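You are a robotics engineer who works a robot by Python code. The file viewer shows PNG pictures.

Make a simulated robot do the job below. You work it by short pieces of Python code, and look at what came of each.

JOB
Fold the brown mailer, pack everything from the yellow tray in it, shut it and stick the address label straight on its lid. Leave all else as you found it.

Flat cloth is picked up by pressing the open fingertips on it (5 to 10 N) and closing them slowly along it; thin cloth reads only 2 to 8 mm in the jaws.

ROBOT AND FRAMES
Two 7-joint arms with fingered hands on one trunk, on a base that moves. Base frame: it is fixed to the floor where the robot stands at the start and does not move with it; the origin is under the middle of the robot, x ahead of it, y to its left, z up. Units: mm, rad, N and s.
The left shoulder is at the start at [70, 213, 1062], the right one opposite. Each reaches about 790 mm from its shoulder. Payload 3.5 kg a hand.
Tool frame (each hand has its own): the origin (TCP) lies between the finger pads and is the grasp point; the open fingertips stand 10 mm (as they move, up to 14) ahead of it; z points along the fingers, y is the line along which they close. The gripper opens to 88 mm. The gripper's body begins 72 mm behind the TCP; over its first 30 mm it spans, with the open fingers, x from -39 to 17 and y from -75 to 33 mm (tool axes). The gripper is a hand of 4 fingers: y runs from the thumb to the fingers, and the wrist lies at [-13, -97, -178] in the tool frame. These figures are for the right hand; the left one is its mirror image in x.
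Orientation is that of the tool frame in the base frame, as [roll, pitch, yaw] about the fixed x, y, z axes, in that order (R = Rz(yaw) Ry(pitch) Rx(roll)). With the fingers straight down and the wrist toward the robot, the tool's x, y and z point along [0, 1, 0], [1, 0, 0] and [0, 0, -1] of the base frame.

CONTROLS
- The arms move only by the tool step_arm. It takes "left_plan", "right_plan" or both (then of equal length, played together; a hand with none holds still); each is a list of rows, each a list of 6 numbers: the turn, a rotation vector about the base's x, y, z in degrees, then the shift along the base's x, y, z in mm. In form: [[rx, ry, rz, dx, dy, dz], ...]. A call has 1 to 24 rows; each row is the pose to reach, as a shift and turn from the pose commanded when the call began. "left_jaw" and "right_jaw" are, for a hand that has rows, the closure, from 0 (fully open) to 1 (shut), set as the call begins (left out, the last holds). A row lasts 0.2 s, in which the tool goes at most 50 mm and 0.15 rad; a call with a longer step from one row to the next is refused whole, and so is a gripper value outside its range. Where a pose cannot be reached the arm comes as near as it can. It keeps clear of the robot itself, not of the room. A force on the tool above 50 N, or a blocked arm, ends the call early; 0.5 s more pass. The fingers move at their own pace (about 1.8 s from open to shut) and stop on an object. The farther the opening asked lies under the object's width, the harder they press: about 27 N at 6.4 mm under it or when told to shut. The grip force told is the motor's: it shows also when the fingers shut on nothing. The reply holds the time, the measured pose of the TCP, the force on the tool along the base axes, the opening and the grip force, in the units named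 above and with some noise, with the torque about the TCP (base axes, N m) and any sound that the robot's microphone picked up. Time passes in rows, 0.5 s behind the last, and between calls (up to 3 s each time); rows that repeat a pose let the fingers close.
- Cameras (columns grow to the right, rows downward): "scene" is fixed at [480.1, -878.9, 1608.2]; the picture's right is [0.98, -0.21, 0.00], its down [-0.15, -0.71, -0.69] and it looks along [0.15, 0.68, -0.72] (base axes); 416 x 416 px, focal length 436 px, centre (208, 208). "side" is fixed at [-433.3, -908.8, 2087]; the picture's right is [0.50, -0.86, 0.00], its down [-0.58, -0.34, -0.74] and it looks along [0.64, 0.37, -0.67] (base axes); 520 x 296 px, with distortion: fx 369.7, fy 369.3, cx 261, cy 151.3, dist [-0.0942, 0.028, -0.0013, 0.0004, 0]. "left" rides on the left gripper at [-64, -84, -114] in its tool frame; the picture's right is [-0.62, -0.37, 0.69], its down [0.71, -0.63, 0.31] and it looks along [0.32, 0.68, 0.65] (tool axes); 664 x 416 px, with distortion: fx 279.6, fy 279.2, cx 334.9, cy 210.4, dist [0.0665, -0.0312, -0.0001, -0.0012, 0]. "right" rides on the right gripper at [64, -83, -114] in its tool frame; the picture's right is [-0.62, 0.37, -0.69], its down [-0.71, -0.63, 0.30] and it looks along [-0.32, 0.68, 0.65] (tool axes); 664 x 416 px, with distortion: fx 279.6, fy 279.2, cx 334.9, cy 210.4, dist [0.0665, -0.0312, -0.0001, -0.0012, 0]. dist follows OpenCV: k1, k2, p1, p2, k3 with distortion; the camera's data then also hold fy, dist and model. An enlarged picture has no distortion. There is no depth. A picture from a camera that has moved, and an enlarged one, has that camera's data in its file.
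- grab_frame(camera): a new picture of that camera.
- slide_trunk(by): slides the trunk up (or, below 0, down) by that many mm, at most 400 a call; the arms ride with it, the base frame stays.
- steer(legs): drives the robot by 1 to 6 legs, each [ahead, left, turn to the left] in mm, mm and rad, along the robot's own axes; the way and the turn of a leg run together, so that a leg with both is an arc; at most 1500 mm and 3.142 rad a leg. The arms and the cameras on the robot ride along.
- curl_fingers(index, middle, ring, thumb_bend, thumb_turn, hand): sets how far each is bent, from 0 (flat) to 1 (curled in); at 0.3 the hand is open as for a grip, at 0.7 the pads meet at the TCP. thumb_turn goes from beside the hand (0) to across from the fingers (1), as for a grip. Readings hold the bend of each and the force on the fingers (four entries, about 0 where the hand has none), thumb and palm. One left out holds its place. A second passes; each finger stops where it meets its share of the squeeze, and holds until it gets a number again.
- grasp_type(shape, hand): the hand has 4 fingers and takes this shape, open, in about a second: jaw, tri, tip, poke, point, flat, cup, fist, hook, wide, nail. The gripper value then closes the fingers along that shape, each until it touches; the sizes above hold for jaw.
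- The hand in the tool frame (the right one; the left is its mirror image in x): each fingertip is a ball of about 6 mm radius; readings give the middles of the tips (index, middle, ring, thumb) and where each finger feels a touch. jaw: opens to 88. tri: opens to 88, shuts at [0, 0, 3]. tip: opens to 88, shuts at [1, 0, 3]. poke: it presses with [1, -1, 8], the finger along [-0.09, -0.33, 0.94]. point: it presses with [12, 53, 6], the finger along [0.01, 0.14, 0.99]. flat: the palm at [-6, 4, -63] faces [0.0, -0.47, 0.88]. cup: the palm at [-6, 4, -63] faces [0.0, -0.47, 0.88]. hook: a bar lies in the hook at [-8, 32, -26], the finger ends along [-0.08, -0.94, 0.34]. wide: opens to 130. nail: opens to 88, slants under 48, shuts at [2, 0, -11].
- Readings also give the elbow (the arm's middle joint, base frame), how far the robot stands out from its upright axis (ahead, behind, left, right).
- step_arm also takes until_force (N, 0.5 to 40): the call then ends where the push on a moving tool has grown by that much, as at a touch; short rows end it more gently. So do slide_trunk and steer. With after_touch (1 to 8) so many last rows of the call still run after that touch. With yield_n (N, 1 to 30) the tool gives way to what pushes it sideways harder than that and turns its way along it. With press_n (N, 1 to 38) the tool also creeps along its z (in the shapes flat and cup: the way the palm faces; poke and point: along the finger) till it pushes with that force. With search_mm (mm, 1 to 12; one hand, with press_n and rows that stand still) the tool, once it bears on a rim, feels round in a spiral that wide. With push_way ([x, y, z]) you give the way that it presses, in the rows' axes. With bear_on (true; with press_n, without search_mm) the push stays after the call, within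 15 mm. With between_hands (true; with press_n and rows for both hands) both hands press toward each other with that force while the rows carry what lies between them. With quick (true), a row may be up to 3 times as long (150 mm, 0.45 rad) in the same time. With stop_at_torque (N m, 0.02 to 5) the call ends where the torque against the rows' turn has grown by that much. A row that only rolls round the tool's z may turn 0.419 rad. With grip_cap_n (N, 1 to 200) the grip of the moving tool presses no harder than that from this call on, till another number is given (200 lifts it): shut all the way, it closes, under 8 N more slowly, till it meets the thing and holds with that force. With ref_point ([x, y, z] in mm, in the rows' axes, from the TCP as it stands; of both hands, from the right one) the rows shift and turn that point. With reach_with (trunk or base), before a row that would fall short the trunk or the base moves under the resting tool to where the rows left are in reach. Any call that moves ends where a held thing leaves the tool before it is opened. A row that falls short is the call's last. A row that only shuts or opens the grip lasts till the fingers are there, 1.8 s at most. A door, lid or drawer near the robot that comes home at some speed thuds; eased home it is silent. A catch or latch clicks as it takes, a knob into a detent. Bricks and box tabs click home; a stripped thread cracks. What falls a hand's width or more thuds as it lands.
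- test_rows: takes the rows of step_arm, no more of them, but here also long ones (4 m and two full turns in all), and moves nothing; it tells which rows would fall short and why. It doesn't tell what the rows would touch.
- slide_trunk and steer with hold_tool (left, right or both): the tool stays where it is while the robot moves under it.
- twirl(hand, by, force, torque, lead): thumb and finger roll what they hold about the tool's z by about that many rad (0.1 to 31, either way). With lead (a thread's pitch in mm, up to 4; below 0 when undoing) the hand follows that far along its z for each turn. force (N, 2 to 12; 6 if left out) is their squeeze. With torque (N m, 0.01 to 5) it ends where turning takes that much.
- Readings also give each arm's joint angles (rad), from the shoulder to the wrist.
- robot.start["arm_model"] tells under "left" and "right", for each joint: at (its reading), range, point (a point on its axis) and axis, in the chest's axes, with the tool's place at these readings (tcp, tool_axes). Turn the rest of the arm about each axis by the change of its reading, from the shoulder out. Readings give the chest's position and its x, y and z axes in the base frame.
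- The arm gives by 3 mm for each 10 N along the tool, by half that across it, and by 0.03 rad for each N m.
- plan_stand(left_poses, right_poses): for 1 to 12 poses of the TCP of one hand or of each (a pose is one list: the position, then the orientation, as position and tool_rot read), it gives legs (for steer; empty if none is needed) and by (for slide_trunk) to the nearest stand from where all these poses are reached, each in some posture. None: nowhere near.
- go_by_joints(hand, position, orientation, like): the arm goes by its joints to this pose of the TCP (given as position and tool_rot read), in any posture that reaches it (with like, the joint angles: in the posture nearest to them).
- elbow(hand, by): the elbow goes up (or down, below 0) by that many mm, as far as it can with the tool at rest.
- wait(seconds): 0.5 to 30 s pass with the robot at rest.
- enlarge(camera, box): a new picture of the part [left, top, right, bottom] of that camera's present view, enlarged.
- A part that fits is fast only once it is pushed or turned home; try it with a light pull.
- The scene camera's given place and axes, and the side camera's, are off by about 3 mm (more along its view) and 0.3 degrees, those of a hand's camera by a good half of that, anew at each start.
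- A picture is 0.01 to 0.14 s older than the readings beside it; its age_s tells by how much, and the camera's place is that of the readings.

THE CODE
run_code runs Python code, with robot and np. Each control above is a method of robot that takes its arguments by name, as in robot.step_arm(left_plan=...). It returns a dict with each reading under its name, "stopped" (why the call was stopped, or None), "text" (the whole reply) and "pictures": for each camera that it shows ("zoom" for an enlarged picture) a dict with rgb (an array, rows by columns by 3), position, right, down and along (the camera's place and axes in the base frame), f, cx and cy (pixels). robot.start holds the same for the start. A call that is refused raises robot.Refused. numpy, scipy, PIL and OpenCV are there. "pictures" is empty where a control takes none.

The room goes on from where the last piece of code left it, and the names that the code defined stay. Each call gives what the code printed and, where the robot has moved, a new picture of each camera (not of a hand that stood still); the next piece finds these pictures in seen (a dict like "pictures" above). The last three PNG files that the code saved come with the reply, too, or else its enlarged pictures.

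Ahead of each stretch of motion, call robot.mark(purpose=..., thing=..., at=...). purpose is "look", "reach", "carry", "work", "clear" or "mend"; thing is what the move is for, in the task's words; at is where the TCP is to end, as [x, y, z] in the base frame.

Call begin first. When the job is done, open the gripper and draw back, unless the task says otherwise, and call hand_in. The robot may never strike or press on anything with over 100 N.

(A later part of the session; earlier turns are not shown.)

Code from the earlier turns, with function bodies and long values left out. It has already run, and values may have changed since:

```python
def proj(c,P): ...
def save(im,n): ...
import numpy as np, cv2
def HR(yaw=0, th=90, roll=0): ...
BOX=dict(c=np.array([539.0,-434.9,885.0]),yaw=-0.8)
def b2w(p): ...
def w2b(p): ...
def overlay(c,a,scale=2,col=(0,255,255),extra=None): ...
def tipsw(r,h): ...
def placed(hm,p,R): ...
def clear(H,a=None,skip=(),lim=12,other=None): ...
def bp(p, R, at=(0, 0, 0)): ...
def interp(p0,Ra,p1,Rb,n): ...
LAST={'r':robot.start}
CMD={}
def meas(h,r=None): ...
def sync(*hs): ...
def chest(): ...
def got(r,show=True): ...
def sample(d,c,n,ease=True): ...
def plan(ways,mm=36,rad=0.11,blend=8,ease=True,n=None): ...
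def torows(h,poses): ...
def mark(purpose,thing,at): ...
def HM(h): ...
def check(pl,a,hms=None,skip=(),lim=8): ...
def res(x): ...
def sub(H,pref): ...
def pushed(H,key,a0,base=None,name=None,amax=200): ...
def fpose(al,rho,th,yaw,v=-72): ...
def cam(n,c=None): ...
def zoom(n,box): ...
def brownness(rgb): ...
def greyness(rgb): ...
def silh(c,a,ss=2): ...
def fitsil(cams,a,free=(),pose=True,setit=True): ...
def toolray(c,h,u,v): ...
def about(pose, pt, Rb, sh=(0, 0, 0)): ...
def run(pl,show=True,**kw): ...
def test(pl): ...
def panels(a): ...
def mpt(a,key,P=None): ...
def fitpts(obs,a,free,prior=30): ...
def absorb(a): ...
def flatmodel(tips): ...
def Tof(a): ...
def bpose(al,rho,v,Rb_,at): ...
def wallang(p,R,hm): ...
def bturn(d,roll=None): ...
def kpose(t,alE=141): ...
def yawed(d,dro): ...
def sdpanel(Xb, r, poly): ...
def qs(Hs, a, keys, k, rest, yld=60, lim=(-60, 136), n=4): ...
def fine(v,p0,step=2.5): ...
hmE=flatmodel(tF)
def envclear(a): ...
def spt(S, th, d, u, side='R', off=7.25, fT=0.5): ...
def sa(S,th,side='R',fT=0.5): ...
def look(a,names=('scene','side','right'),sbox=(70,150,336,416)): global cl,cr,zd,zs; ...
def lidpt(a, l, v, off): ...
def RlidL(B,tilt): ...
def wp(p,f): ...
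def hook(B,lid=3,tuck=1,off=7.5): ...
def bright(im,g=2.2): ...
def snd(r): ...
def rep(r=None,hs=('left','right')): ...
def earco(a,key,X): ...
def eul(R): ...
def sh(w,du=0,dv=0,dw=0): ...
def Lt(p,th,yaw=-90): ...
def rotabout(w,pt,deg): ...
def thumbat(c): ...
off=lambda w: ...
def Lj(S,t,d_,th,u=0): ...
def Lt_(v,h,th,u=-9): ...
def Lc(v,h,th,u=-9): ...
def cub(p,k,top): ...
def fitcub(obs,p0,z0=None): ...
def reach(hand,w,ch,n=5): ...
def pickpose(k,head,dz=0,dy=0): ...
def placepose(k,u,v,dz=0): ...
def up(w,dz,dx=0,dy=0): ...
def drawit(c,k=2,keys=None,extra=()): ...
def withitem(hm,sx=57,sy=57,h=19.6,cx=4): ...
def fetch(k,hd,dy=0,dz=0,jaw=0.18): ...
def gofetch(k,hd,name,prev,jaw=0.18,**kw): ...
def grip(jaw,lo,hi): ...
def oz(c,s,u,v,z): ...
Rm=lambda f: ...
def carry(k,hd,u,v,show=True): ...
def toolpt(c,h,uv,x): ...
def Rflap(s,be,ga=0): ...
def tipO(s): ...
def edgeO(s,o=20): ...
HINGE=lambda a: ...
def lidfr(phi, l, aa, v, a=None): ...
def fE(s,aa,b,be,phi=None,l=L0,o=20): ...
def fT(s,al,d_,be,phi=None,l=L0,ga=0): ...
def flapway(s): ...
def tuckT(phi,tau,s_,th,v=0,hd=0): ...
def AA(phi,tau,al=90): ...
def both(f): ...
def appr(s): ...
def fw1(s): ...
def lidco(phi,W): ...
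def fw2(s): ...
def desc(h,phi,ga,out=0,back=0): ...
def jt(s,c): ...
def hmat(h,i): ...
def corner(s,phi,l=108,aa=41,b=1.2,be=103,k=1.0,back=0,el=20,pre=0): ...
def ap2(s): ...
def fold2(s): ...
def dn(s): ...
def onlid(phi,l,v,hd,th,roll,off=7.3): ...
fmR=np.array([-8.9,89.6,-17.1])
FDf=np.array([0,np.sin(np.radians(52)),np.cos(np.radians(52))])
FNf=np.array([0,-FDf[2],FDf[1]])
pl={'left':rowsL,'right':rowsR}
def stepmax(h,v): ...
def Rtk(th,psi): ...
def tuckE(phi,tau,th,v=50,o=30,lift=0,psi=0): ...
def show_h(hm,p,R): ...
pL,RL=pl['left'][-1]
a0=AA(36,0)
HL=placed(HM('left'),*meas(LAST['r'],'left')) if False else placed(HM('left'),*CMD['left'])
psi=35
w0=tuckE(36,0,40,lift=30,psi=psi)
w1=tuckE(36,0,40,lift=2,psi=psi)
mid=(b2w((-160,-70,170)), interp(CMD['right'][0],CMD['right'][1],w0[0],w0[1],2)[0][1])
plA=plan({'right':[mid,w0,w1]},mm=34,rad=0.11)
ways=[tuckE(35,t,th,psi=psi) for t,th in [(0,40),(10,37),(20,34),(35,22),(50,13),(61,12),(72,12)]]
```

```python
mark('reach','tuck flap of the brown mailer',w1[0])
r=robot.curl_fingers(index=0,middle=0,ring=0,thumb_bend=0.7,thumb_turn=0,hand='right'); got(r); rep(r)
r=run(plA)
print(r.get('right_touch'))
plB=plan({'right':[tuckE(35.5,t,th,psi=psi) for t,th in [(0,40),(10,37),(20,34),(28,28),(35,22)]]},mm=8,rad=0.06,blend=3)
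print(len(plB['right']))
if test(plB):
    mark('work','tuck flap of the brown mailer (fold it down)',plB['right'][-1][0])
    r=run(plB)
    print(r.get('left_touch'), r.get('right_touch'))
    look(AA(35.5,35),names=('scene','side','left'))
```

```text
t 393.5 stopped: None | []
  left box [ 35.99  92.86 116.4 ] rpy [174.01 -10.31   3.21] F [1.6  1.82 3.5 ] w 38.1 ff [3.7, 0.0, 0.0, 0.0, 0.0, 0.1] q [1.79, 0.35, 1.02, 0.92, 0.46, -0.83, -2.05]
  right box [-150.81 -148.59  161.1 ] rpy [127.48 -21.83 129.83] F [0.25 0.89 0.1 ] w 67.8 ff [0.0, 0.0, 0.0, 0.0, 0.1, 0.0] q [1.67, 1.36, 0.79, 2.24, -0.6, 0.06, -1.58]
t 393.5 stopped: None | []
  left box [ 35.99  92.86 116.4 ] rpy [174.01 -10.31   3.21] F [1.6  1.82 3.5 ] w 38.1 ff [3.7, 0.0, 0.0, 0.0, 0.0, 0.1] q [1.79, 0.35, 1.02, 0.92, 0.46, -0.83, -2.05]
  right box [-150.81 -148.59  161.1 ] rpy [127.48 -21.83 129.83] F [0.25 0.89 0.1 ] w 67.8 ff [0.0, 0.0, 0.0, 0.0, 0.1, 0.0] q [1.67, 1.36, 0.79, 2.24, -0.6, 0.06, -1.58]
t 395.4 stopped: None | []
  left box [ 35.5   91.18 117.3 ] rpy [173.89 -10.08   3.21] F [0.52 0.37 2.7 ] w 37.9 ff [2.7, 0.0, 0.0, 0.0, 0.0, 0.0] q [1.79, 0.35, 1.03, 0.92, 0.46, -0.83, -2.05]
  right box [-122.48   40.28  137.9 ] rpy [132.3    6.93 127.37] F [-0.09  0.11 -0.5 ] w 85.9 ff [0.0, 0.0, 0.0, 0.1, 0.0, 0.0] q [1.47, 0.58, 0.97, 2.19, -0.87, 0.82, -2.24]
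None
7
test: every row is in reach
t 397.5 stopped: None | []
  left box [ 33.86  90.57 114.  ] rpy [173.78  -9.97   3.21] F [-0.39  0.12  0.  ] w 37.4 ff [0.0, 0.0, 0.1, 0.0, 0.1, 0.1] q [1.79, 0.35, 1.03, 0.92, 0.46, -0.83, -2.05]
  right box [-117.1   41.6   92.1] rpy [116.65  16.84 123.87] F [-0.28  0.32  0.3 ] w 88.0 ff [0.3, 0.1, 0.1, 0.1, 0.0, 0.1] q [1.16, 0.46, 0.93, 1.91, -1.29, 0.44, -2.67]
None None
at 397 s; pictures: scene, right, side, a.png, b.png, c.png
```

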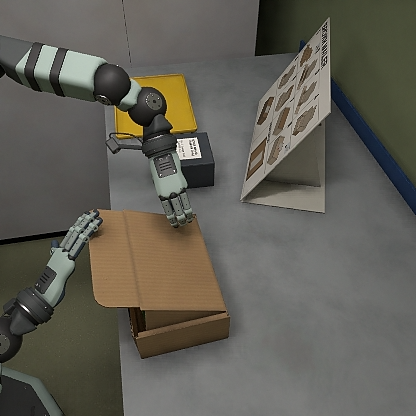

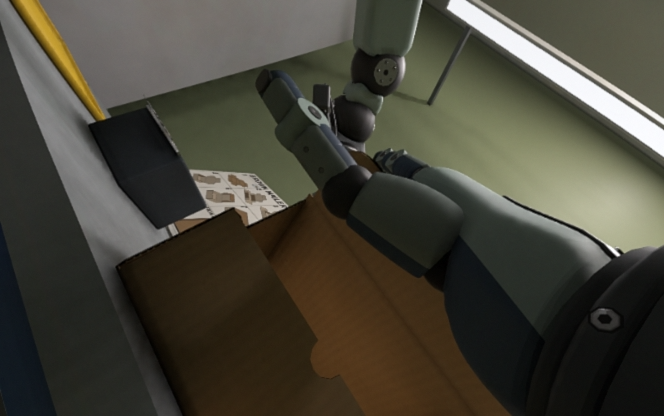

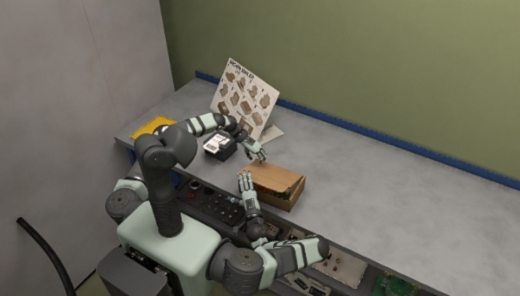

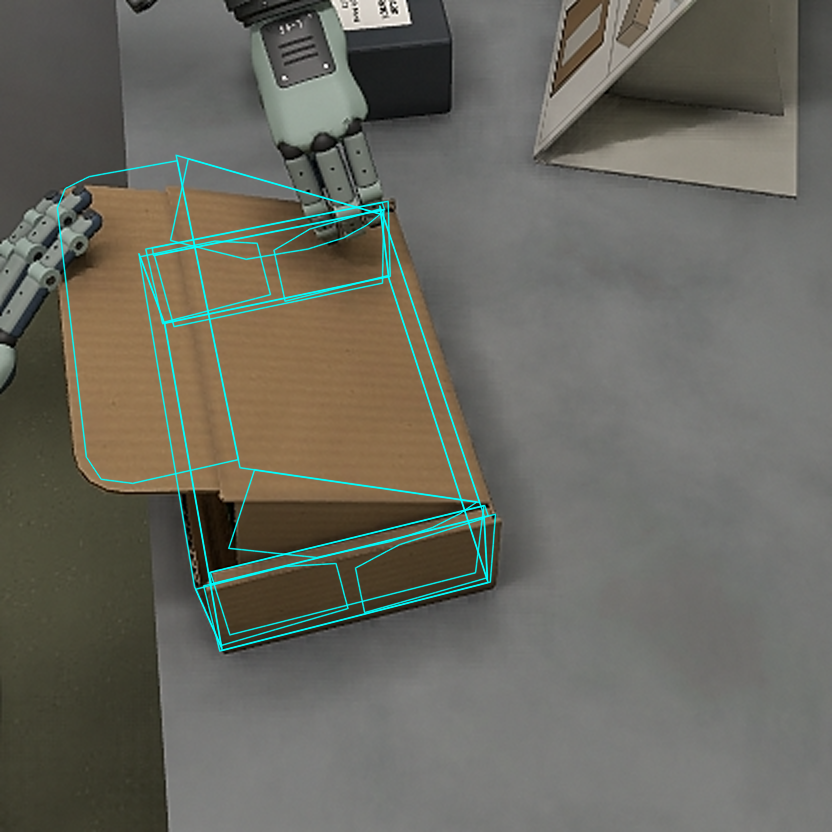

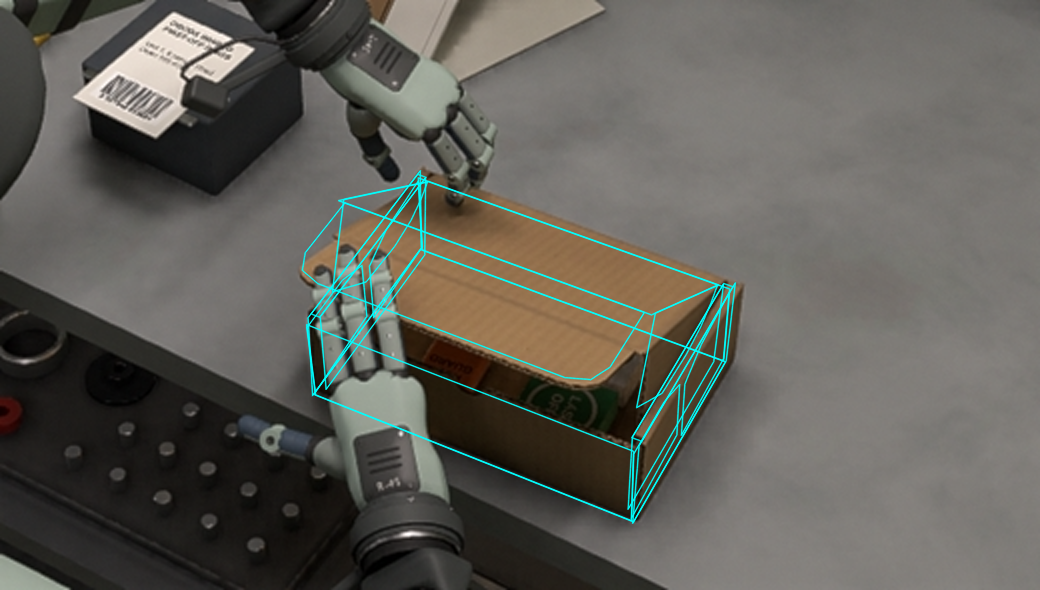

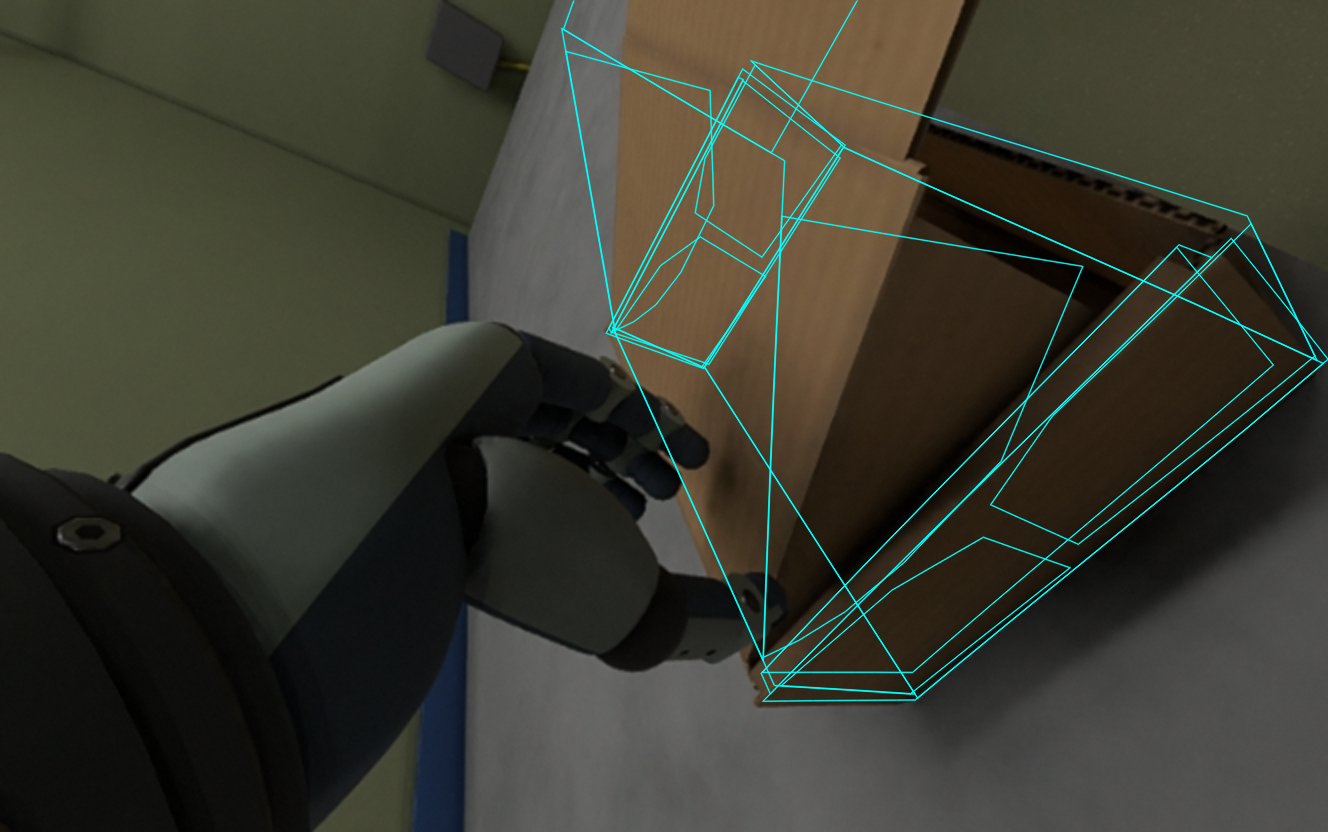

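```python
r=robot.wait(seconds=1.0); got(r); rep(r)
print(r['text'][:1500])
zs=zoom('scene',(70,170,250,370)); save(overlay(zs,AA(22,6),2,col=(0,255,255)) ,'a.png')
q=proj(cam('side'),b2w((0,0,60)))[0]; zd=zoom('side',[q[0]-55,q[1]-32,q[0]+55,q[1]+31]); save(overlay(zd,AA(22,6),2),'b.png')
cl=cam('left'); save(overlay(cl,AA(22,6),2),'c.png')
```

```text
t 398.5 stopped: None | []
  left box [ 34.01  91.46 113.9 ] rpy [173.78 -10.08   3.21] F [0.55 0.97 0.3 ] w 37.4 ff [0.1, 0.0, 0.1, 0.0, 0.0, 0.1] q [1.79, 0.35, 1.03, 0.92, 0.46, -0.83, -2.05]
  right box [-117.28   42.01   94.3 ] rpy [116.54  16.84 124.22] F [-2.53  1.43  2.3 ] w 86.6 ff [2.7, 0.0, 0.0, 0.1, 0.0, 0.0] q [1.16, 0.46, 0.93, 1.91, -1.29, 0.44, -2.68]
t 398.5 stopped: None | []
  left box [ 34.01  91.46 113.9 ] rpy [173.78 -10.08   3.21] F [0.55 0.97 0.3 ] w 37.4 ff [0.1, 0.0, 0.1, 0.0, 0.0, 0.1] q [1.79, 0.35, 1.03, 0.92, 0.46, -0.83, -2.05]
  right box [-117.28   42.01   94.3 ] rpy [116.54  16.84 124.22] F [-2.53  1.43  2.3 ] w 86.6 ff [2.7, 0.0, 0.0, 0.1, 0.0, 0.0] q [1.16, 0.46, 0.93, 1.91, -1.29, 0.44, -2.68]
clock: 398.5
left_position: [543.4, -316.7, 994.9]
left_tool_rot: [3.033, -0.176, 0.056]
left_ft_force: [0.5, 1.0, 0.3]
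left_mean force: [0.23, 0.14, -0.02]
left_wrist_torque: [-0.01, 0.03, -0.02]
left_gripper_width: 37.4
left_grasp_force: 0.0
left_shape: jaw
left_bend: [0.53, 0.53, 0.52, 0.53, 1.0]
left_finger forces: [0.1, 0.0, 0.1, 0.0, 0.0, 0.1]
left_fingertips: [[-4.9, 24.9, 2.9], [8.9, 24.7, 2.5], [23.0, 26.0, 0.7], [0.2, -24.1, 3.1]]
left_joint angles: [1.787, 0.349, 1.028, 0.923, 0.461, -0.827, -2.046]
left_elbow: [251.8, -115.6, 1246.5]
right_position: [394.9, -374.0, 975.3]
right_tool_rot: [2.034, 0.294, 2.168]
right_ft_force: [-2.6, 1.3, 2.3]
right_mean force: [-0.29, 0.42, 1.05]
right_wrist_torque: [0.02, -0.17, 0.06]
right_gripper_width: 86.6
right_grasp_force: 1.1
right_shape: fingers
right_bend: [0.02, 0.01, 0.0, 0.34, 0.21]
right_finger forces: [2.7, 0.0, 0.0, 0.1, 0.0, 0.0]
right_fingertips: [[8.3, 78.9, -18.5], [-8.4, 89.0, -15.6], [-26.9, 81.5, -20.1], [76.4, 8.4, -45.7]]
right_touch: [[8.5, 73.1, -21.0], -, -, -]
right_joint angles: [1.161, 0.464, 0.93, 1.913, -1.293, 0.435, -2.676]
right_elbow: [212.0, -728.2, 1075.8]
trunk travel left (down, up): [-762.0, 78.0]
robot x, y, heading: [-96.5, -405.0, 0.002]
stands out: [677.0, 265.0, 367.0, 395.0]
chest position: [-96.2, -405.1, 1199.6]
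chest axes: [[1.0, -0.0006, -0.003], [0.0006, 1.0, -0.0003], [0.003, 0.0003, 1.0]]
at 398 s; pictures: scene, side, a.png, b.png, c.png
```

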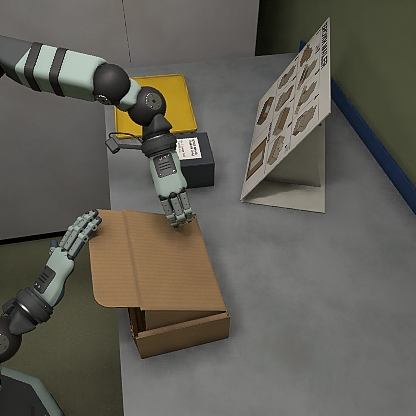

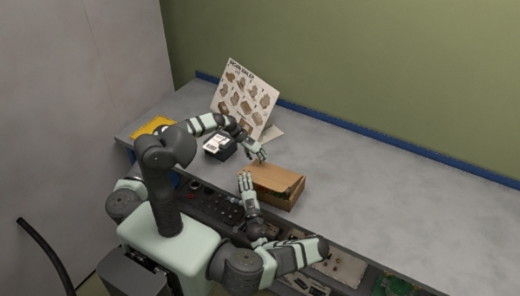

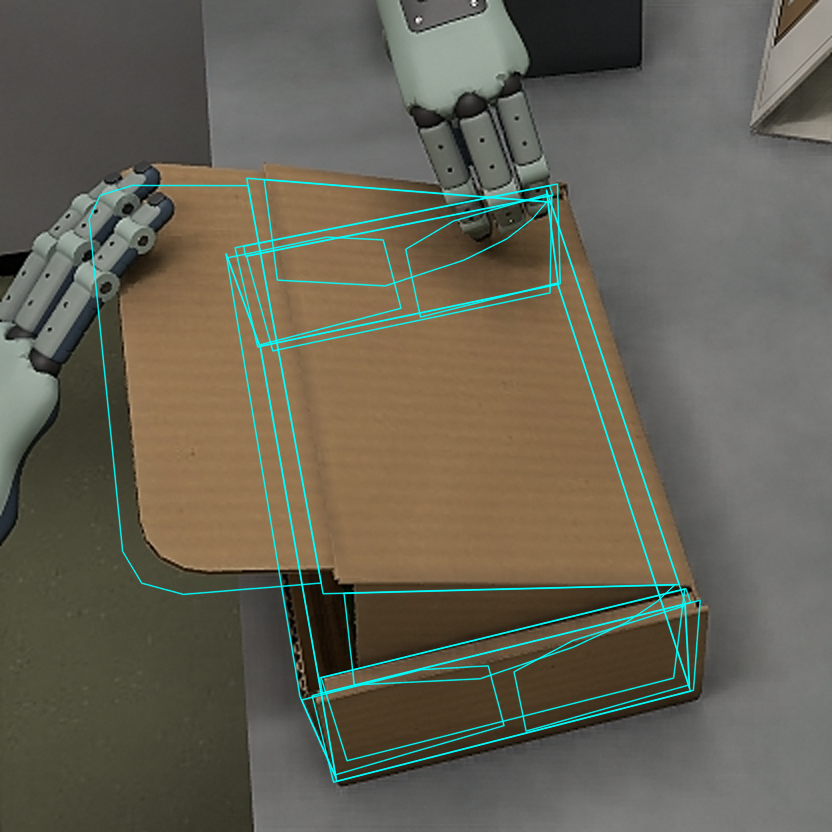

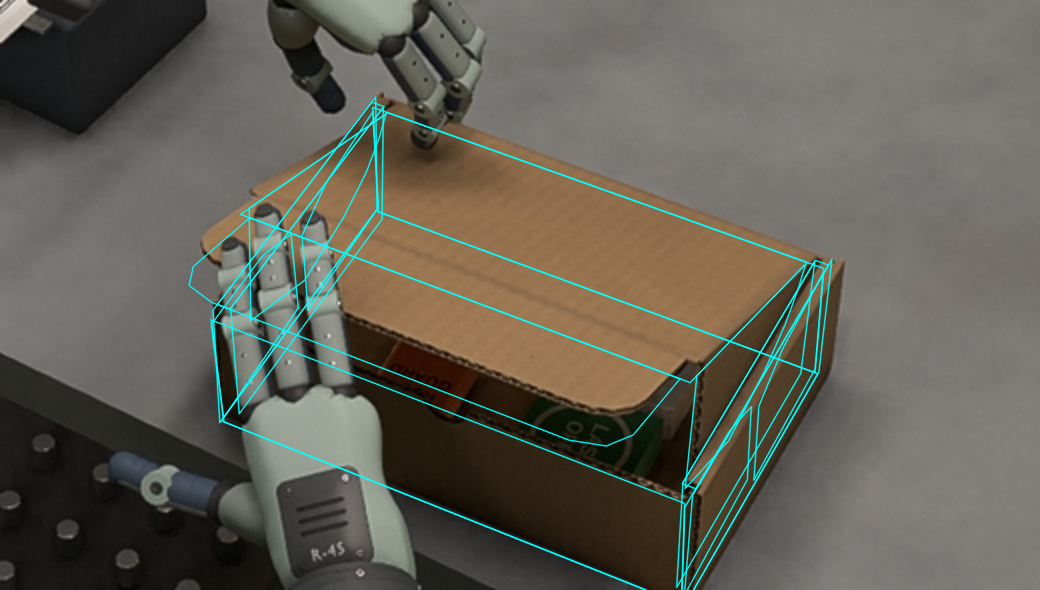

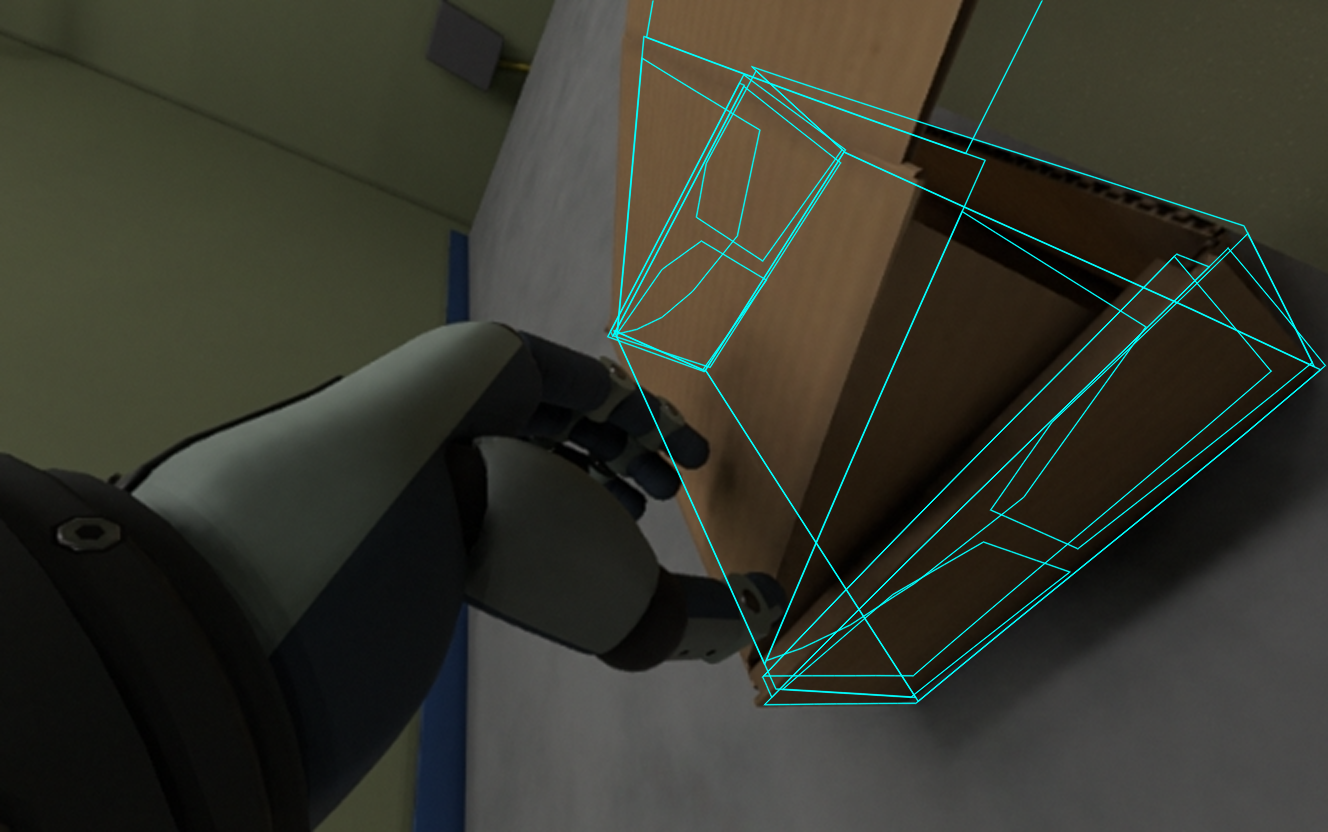

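```python
obs=[(zs,2,(338,581),('lid',3)),(zs,2,(264,166),('lid',2)),(zs,2,(141,530),('tuck',5)),(zs,2,(156,560),('tuck',6)),(zs,2,(192,571),('tuck',7)),(zs,2,(155,164),('tuck',2)),
(zs,2,(693,587),('lid',0)),(zs,2,(338,782),('SR',0)),(zs,2,(700,694),('SR',1)),(zs,2,(707,606),('SR',2)),(zs,2,(318,699),('SR',3)),
(zd,2,(699,364),('lid',3)),(zd,2,(251,192),('lid',2)),(zd,2,(843,262),('SR',2)),(zd,2,(828,371),('SR',1)),(zd,2,(597,411),('tuck',5)),(zd,2,(650,394),('tuck',7)),
(cl,2,(921,172),('lid',2)),(cl,2,(626,30),('lid',3))]
a1=fitpts(obs,AA(25,3),['lid','tuck','B','tu','tv','rz'])
print(a1)
```

```text
{'lid': 61.8, 'tuck': 2.4, 'B': 93.2, 'tu': 3.2, 'tv': -2.7, 'rz': -0.6}
res mm [1.4, 0.9, 1.4, 0.6, 2.8, 2.4, 2.6, 1.2, 0.9, 0.1, 0.3, 0.7, 0.7, 2.0, 0.5, 6.8, 3.9, 1.9, 4.5]
{'F': 85.5, 'B': 93.2, 'eBR': 90, 'eFR': 90, 'SR': 90, 'lid': 61.8, 'dR': 90, 'TR': 90, 'IR': 90, 'SL': 90, 'rx': 0, 'ry': 0, 'eBL': 90, 'eFL': 90, 'TL': 90.0, 'IL': 90.0, 'dL': 90, 'tuck': 2.4, 'tw': 0, 'tu': 3.2, 'tv': -2.7, 'rz': -0.6}
at 398 s; pictures: none, as the robot has not moved
```

```python
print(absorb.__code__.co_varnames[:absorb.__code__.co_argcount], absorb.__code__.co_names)
A_=absorb(a1)
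print(A_, BOX)
if A_ is not None: A=dict(A_)
print(A)
r=LAST['r']
def tuckco(phi,tau,W,a=None):
    # s along the tuck from the knee, n off its outer face, v
    b=w2b(W); k=lidfr(phi,149,0,0,a); g=np.radians(phi-tau); dr=np.array([-np.cos(g),0,np.sin(g)]); nn=np.array([np.sin(g),0,np.cos(g)])
    return np.array([(b-k)@dr,(b-k)@nn,b[1]])
for t in tipsw(r,'right'): print('R',w2b(t),tuckco(25,2.4,t))
for t in tipsw(r,'left'): print('L',w2b(t),lidco(25,t))
HLm=HM('left')
for nm in ['thumb1','thumb2','thumb3','ring1','ring2','ring3']:
    m=HLm[2]==nm
    print(nm,HLm[0][m][[0,-1]].round(1).tolist(),HLm[1][m][[0,-1]])
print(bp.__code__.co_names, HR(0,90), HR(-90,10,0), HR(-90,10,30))
```

```text
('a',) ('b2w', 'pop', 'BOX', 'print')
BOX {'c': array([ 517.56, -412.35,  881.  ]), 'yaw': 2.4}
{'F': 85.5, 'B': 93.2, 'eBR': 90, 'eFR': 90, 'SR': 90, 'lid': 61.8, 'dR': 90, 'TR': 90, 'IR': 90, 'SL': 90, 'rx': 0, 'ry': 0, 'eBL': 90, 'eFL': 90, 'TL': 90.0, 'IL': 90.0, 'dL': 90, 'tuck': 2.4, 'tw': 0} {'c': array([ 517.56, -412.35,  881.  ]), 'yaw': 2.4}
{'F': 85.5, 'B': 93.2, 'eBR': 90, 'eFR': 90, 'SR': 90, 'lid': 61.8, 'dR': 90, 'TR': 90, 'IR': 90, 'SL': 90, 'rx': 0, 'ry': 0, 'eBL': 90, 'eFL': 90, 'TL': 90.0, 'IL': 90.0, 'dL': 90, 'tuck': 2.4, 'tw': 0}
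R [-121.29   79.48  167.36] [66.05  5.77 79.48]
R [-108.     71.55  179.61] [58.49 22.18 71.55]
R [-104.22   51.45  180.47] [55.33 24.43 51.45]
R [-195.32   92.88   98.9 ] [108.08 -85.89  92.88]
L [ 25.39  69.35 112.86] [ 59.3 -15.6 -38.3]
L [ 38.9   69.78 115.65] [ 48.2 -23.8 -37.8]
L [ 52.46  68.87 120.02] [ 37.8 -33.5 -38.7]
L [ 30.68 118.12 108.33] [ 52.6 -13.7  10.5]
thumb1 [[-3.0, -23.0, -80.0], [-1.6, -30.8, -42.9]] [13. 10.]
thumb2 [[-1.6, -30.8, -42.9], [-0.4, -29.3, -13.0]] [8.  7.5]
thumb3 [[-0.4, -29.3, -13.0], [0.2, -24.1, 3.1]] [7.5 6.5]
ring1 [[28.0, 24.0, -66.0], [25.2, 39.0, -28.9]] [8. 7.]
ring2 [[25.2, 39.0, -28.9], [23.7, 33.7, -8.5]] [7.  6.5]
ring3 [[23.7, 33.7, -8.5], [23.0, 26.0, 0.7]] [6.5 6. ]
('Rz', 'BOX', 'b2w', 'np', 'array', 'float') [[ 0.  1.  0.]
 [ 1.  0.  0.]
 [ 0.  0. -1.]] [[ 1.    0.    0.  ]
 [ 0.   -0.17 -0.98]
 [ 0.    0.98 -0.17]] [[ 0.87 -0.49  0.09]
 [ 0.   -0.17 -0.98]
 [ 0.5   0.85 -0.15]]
at 398 s; pictures: none, as the robot has not moved
```

```python
from scipy.optimize import brentq
tL=np.array([0.2,-24.1,3.1]); rL=np.array([23.0,26.0,0.7]); iL=np.array([-4.9,24.9,2.9])
def span(phi,lt,at,vt,gap=0,hd=-100,th=12):
    T=lidfr(phi,lt,at,vt)
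    def f(ro):
        p,R=bp(T,HR(hd,th,ro),tL); return lidco(phi,p+R@rL)[1]+7.3+gap
    g=np.arange(-130,131,5.); v=np.array([f(x) for x in g])
    c=[brentq(f,g[i],g[i+1]) for i in range(len(g)-1) if v[i]*v[i+1]<0]
    best=None
    for ro in c:
        p,R=bp(T,HR(hd,th,ro),tL)
        if lidco(phi,p+R@rL)[0]<lt and (best is None or abs(ro)<abs(best[2])): best=(p,R,ro)
    return best
def thumb_at(tau,lp): 
    t=np.radians(tau); return (8.3+lp*np.sin(t))/np.cos(t)
ch=chest()
seq=[(25,2.4,7),(27,12,7),(29,24,6),(31,36,4.5),(33,48,3),(34.5,60,1.5),(35,70,0.5)]
for phi,tau,lp in seq:
    at=thumb_at(tau,lp)
    p,R,ro=span(phi,149+lp,at,92)
    H=placed(HM('left'),p,R)
    print(phi,tau,'at %.1f'%at,'roll %.0f'%ro,w2b(p),'ring',lidco(phi,p+R@rL),w2b(p+R@rL)[1].round(),clear(H,AA(phi,tau),lim=8), reach('left',(p,R),ch))
```

```text
25 2.4 at 8.6 roll -72 [-50.2   86.06 139.4 ] ring [106.2  -7.3 -32.9] 75.0 {'lid': ('ring3', 0.1), 'tuck': ('thumb3', -0.3), 'dL': ('thumb2', 6.8)} 0.8
27 12 at 10.0 roll -73 [-48.65  86.05 143.03] ring [106.6  -7.3 -32.9] 75.0 {'lid': ('ring3', 0.1), 'tuck': ('thumb3', -0.2), 'dL': ('thumb2', 7.3)} 0.8
29 24 at 11.8 roll -73 [-46.39  86.05 145.97] ring [106.3  -7.3 -32.9] 75.0 {'lid': ('ring3', 0.1), 'tuck': ('thumb3', -0.1), 'dL': ('thumb2', 7.0)} 0.8
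31 36 at 13.5 roll -72 [-43.69  86.05 148.64] ring [105.5  -7.3 -32.9] 75.0 {'lid': ('ring3', 0.1), 'tuck': ('thumb3', 0.0), 'dL': ('thumb2', 6.3)} 0.79
33 48 at 15.7 roll -72 [-41.28  86.07 151.  ] ring [105.1  -7.3 -32.9] 75.0 {'lid': ('ring3', 0.1), 'tuck': ('thumb3', 0.2), 'dL': ('thumb2', 5.7)} 0.79
34.5 60 at 19.2 roll -69 [-40.52  86.13 151.92] ring [105.4  -7.3 -33. ] 75.0 {'lid': ('ring3', 0.1), 'tuck': ('thumb3', 0.4), 'dL': ('thumb2', 5.5)} 0.78
35 70 at 25.6 roll -61 [-44.16  86.38 150.22] ring [108.9  -7.3 -33. ] 75.0 {'lid': ('ring3', 0.1), 'tuck': ('thumb3', 0.5), 'dL': ('thumb2', 6.6)} 0.78
at 398 s; pictures: none, as the robot has not moved
```

```python
sync('left')
wa=span(25,157,15,124,gap=9)[:2]; wb=span(25,157,13.5,92,gap=4)[:2]
p0,R0_=CMD['left']
im=interp(p0,R0_,wa[0],wa[1],4)
ways=[(im[0][0]+np.array([0,8,10]),im[0][1]),(im[1][0]+np.array([0,8,10]),im[1][1]),(im[2][0]+np.array([0,6,6]),im[2][1]),wa,wb]
plL=plan({'left':ways},mm=20,rad=0.115,blend=5)
print(len(plL['left']))
HRt=placed(hmE,*CMD['right'])
for i,(p,R) in enumerate(plL['left']):
    print(i,w2b(p).round(0),clear(placed(HM('left'),p,R),AA(25,2.4),lim=8,other=HRt))
check(plL,AA(25,2.4),lim=0)
print(test(plL))
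```

```text
16
0 [ 25.  97. 117.] {}
1 [ 21. 101. 121.] {}
2 [ 15. 104. 125.] {}
3 [ 10. 107. 129.] {}
4 [  3. 110. 132.] {}
5 [ -3. 112. 134.] {}
6 [-11. 114. 137.] {}
7 [-18. 115. 138.] {}
8 [-26. 117. 139.] {}
9 [-33. 118. 140.] {}
10 [-40. 119. 140.] {}
11 [-46. 119. 140.] {}
12 [-52. 119. 141.] {}
13 [-57. 116. 141.] {}
14 [-56. 101. 140.] {'lid': ('ring3', 6.3), 'tuck': ('thumb3', 6.5)}
15 [-55.  86. 139.] {'lid': ('ring3', 4.1), 'tuck': ('thumb3', 4.7)}
left 16 rows; ik err 0.0 margin 0.43 q end [ 0.87  0.65  2.12  1.18  0.25 -0.93 -1.07]
test: every row is in reach
True
at 398 s; pictures: scene, side
```

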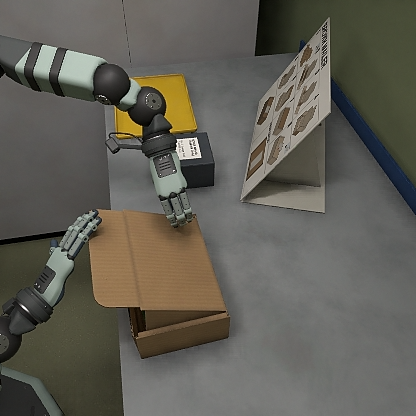

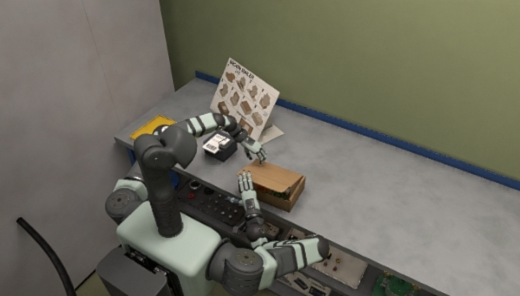

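```python
mark('reach','lid of the brown mailer (thumb under the tuck crease as a support)',plL['left'][-1][0])
r=run(plL)
print(r.get('left_touch'), r.get('right_touch'))
for t in tipsw(r,'left'): print('L',w2b(t),lidco(25,t))
look(AA(25,2.4),names=('scene','right','left'))
```

```text
t 402.1 stopped: None | []
  left box [-53.94  85.18 140.6 ] rpy [101.99  62.17  -7.85] F [ 0.42  0.58 -0.8 ] w 37.4 ff [0.1, 0.0, 0.0, 0.0, 0.0, 0.0] q [0.84, 0.64, 2.24, 1.18, 0.41, -0.92, -1.18]
  right box [-119.48   42.49   93.1 ] rpy [116.6   16.84 123.93] F [-0.38  0.42  2.1 ] w 85.7 ff [1.6, 0.0, 0.0, 0.1, 0.0, 0.0] q [1.16, 0.46, 0.93, 1.91, -1.29, 0.44, -2.67]
None [[11.3, 74.9, -21.0], None, None, None]
L [-36.94  73.97 156.02] [134.  -28.4 -33.6]
L [-30.62  73.26 143.77] [123.1 -19.9 -34.3]
L [-22.45  73.3  132.07] [110.7 -12.8 -34.3]
L [-74.57  90.91 129.12] [156.7  11.9 -16.7]
at 402 s; pictures: scene, left, side, a.png, b.png, c.png
```

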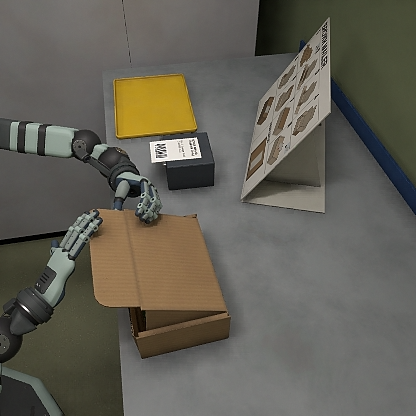

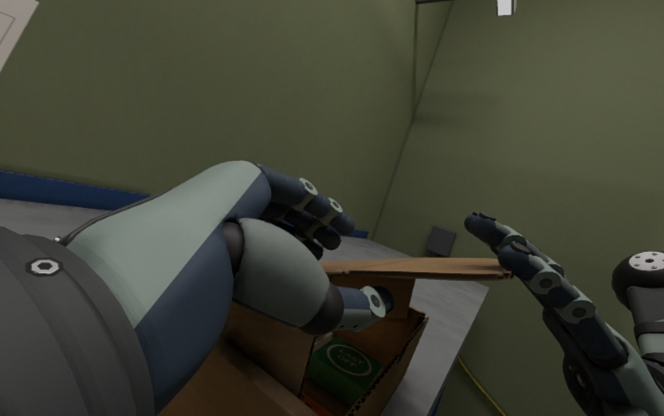

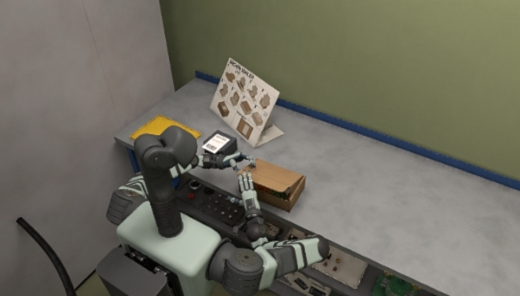

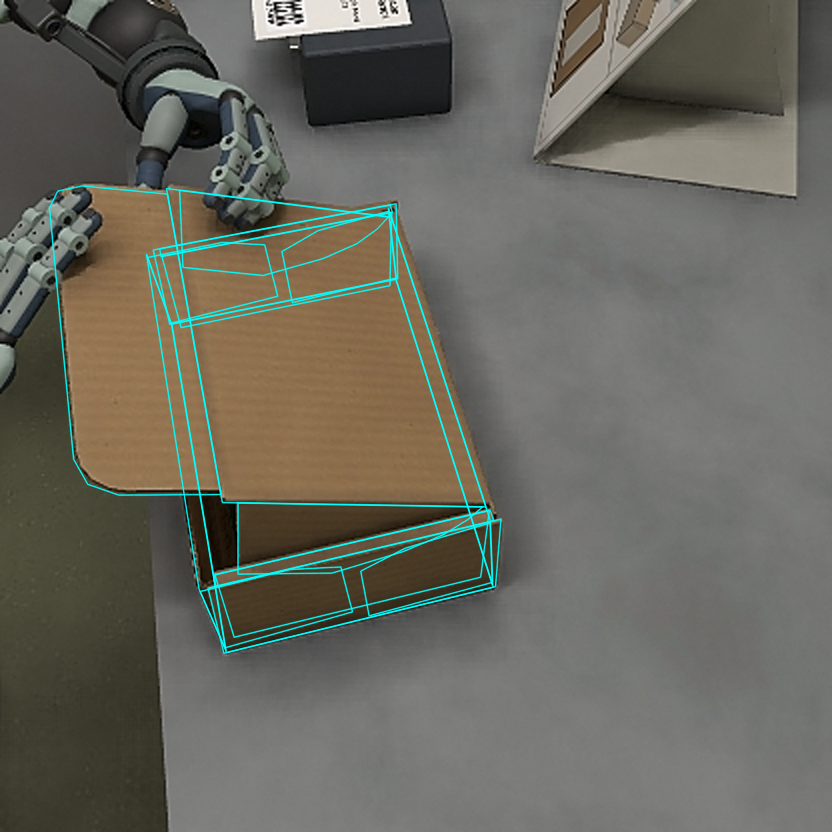

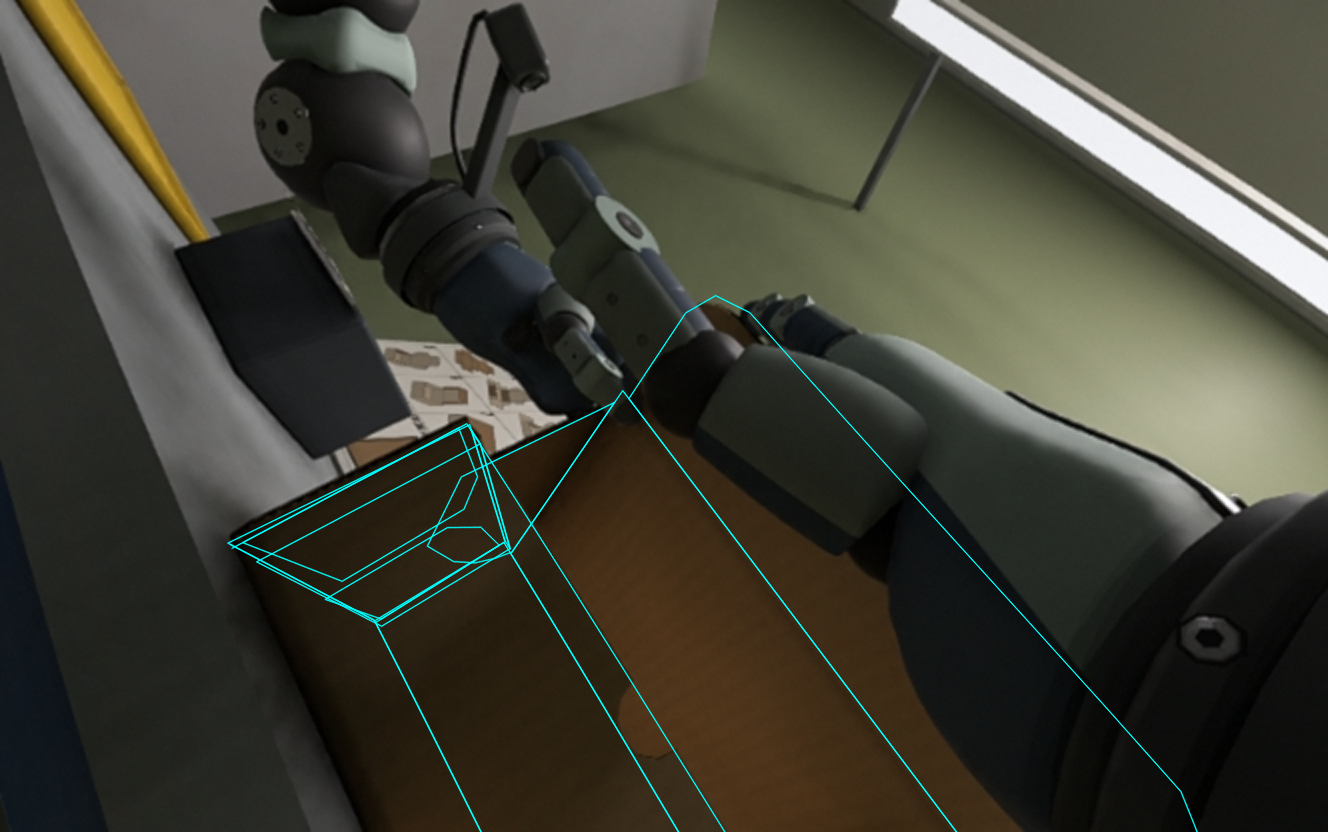

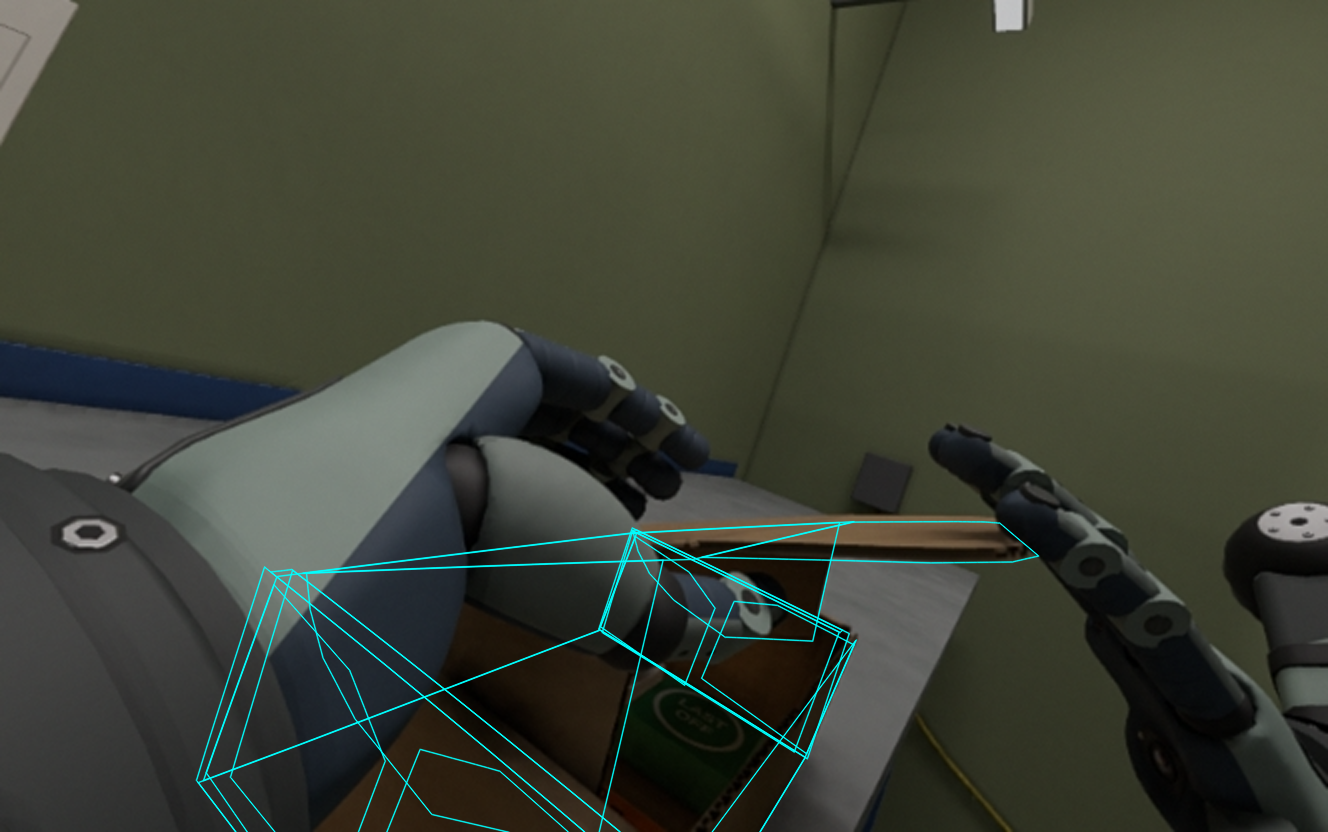

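```python
def lerp(tab,x,col): 
    t=np.array(tab); return float(np.interp(x,t[:,1],t[:,col]))
seq=[(26,2.4,7,22,30),(27.5,12,7,21,32),(29.3,24,6,19,34),(31.2,36,4.5,16,35),(33,48,3,13,35),(34.5,60,1.5,12,35),(35,70,0.8,12,35)]
def both_at(tau,dz=0):
    phi,lp,th,o=[lerp(seq,tau,c) for c in (0,2,3,4)]
    L=span(phi,149+lp,thumb_at(tau,lp),92)[:2]
    Rr=tuckE(phi,tau,th,v=48,o=o,psi=35,lift=dz)
    return L,Rr,phi
rows={'left':[],'right':[]}
for tau in (5,10,16,23,30,36,41,44):
    L,Rr,phi=both_at(tau)
    rows['left'].append(L); rows['right'].append(Rr)
    print(tau,w2b(L[0]),w2b(Rr[0]),clear(placed(hmE,*Rr),AA(phi,tau),lim=6,other=placed(HM('left'),*L)))
print(w2b(CMD['left'][0]),w2b(CMD['right'][0]))
check(rows,AA(35,40),hms={'right':hmE},lim=-50)
if test(rows):
    mark('work','tuck flap of the brown mailer (crease it over the left thumb)',rows['right'][-1][0])
    r=run(rows)
    print(r.get('left_touch'), r.get('right_touch'))
    look(AA(phi,44),names=('scene','side','left'))
```

```text
5 [-48.75  86.04 142.23] [-119.98   38.35   97.48] {'tuck': ('ring1', -2.5)}
10 [-48.24  86.04 143.56] [-119.41   38.95   94.96] {'tuck': ('ring1', -2.6)}
16 [-47.36  86.04 144.95] [-118.08   39.57   91.67] {'tuck': ('ring1', -2.7)}
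23 [-46.18  86.04 146.39] [-115.76   40.24   87.66] {'tuck': ('ring1', -2.6)}
30 [-44.71  86.04 147.85] [-112.37   40.62   83.66] {'tuck': ('ring1', -2.5)}
36 [-43.43  86.05 149.03] [-108.83   40.91   80.27] {'tuck': ('ring1', -2.6)}
41 [-42.47  86.05 149.89] [-105.78   40.91   77.17] {'tuck': ('ring1', -2.6)}
44 [-41.93  86.06 150.39] [-103.76   40.91   75.34] {'tuck': ('ring1', -2.6)}
[-54.83  86.35 139.29] [-117.36   41.51   92.71]
left 8 rows; ik err 0.0 margin 0.34 q end [ 0.94  0.67  2.06  1.19  0.25 -0.87 -0.86]
right 8 rows; ik err 0.0 margin 0.19 q end [ 0.99  0.45  1.06  1.7  -1.25  0.22 -2.68]
test: every row is in reach
Traceback (most recent call last):
  File "code229", line 18, in <module>
    r=run(rows)
Refused: row 1 steps farther than a row can; nothing moved
at 402 s; pictures: scene, side
```

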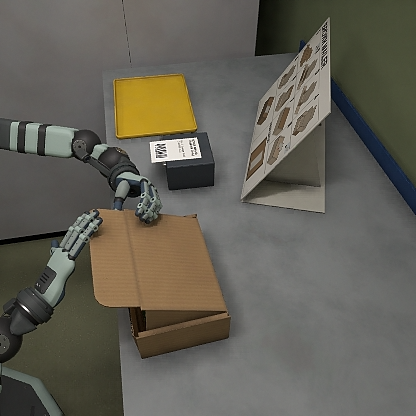

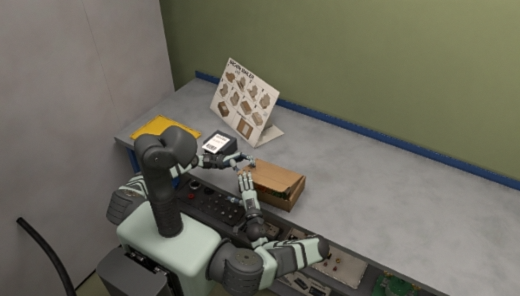

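```python
rows={'left':[],'right':[]}
L,Rr,phi=both_at(5,dz=-4)
for h,w in (('left',L),('right',Rr)):
    rows[h]+=interp(*CMD[h],*w,3)
for tau in (10,16,23,30,36,41,44):
    L,Rr,phi=both_at(tau,dz=-3)
    rows['left'].append(L); rows['right'].append(Rr)
print([w2b(x[0]).round(0).tolist() for x in rows['right']])
print(stepmax(rows))
if test(rows):
    mark('work','tuck flap of the brown mailer (crease it over the left thumb)',rows['right'][-1][0])
    r=run(rows)
    print(r.get('left_touch'), r.get('right_touch'))
    look(AA(phi,44),names=('scene','side','left'))
```

```text
[[-118.0, 40.0, 93.0], [-119.0, 39.0, 93.0], [-120.0, 38.0, 93.0], [-119.0, 39.0, 92.0], [-118.0, 40.0, 89.0], [-116.0, 40.0, 85.0], [-112.0, 41.0, 81.0], [-109.0, 41.0, 77.0], [-106.0, 41.0, 74.0], [-104.0, 41.0, 72.0]]
Traceback (most recent call last):
  File "code230", line 9, in <module>
    print(stepmax(rows))
          ~~~~~~~^^^^^^
TypeError: stepmax() missing 1 required positional argument: 'v'
at 402 s; pictures: none, as the robot has not moved
```

```python
print([stepmax(h,rows[h]) for h in rows])
if test(rows):
    mark('work','tuck flap of the brown mailer (crease it over the left thumb)',rows['right'][-1][0])
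    r=run(rows)
    print(r.get('left_touch'), r.get('right_touch'))
    look(AA(phi,44),names=('scene','side','left'))
```

```text
[(np.float64(2.3), np.float64(0.064)), (np.float64(5.3), np.float64(0.029))]
test: every row is in reach
t 404.7 stopped: None | []
  left box [-40.07  86.6  150.5 ] rpy [101.81  71.45  -7.79] F [ 3.11  0.17 -8.5 ] w 36.9 ff [0.0, 0.0, 0.0, 0.0, 7.6, 0.0] q [0.89, 0.64, 2.24, 1.17, 0.48, -0.85, -1.03]
  right box [-108.63   43.43   77.2 ] rpy [108.69  20.8  121.01] F [-4.27 -1.62  7.2 ] w 85.8 ff [0.0, 3.2, 5.1, 0.0, 0.0, 0.0] q [0.98, 0.45, 1.07, 1.72, -1.26, 0.21, -2.72]
[None, None, None, [-1.4, -25.6, -2.4]] [None, [-9.0, 73.7, -20.5], [-25.9, 66.5, -30.5], None]
at 405 s; pictures: scene, right, left, side, a.png, b.png, c.png
```

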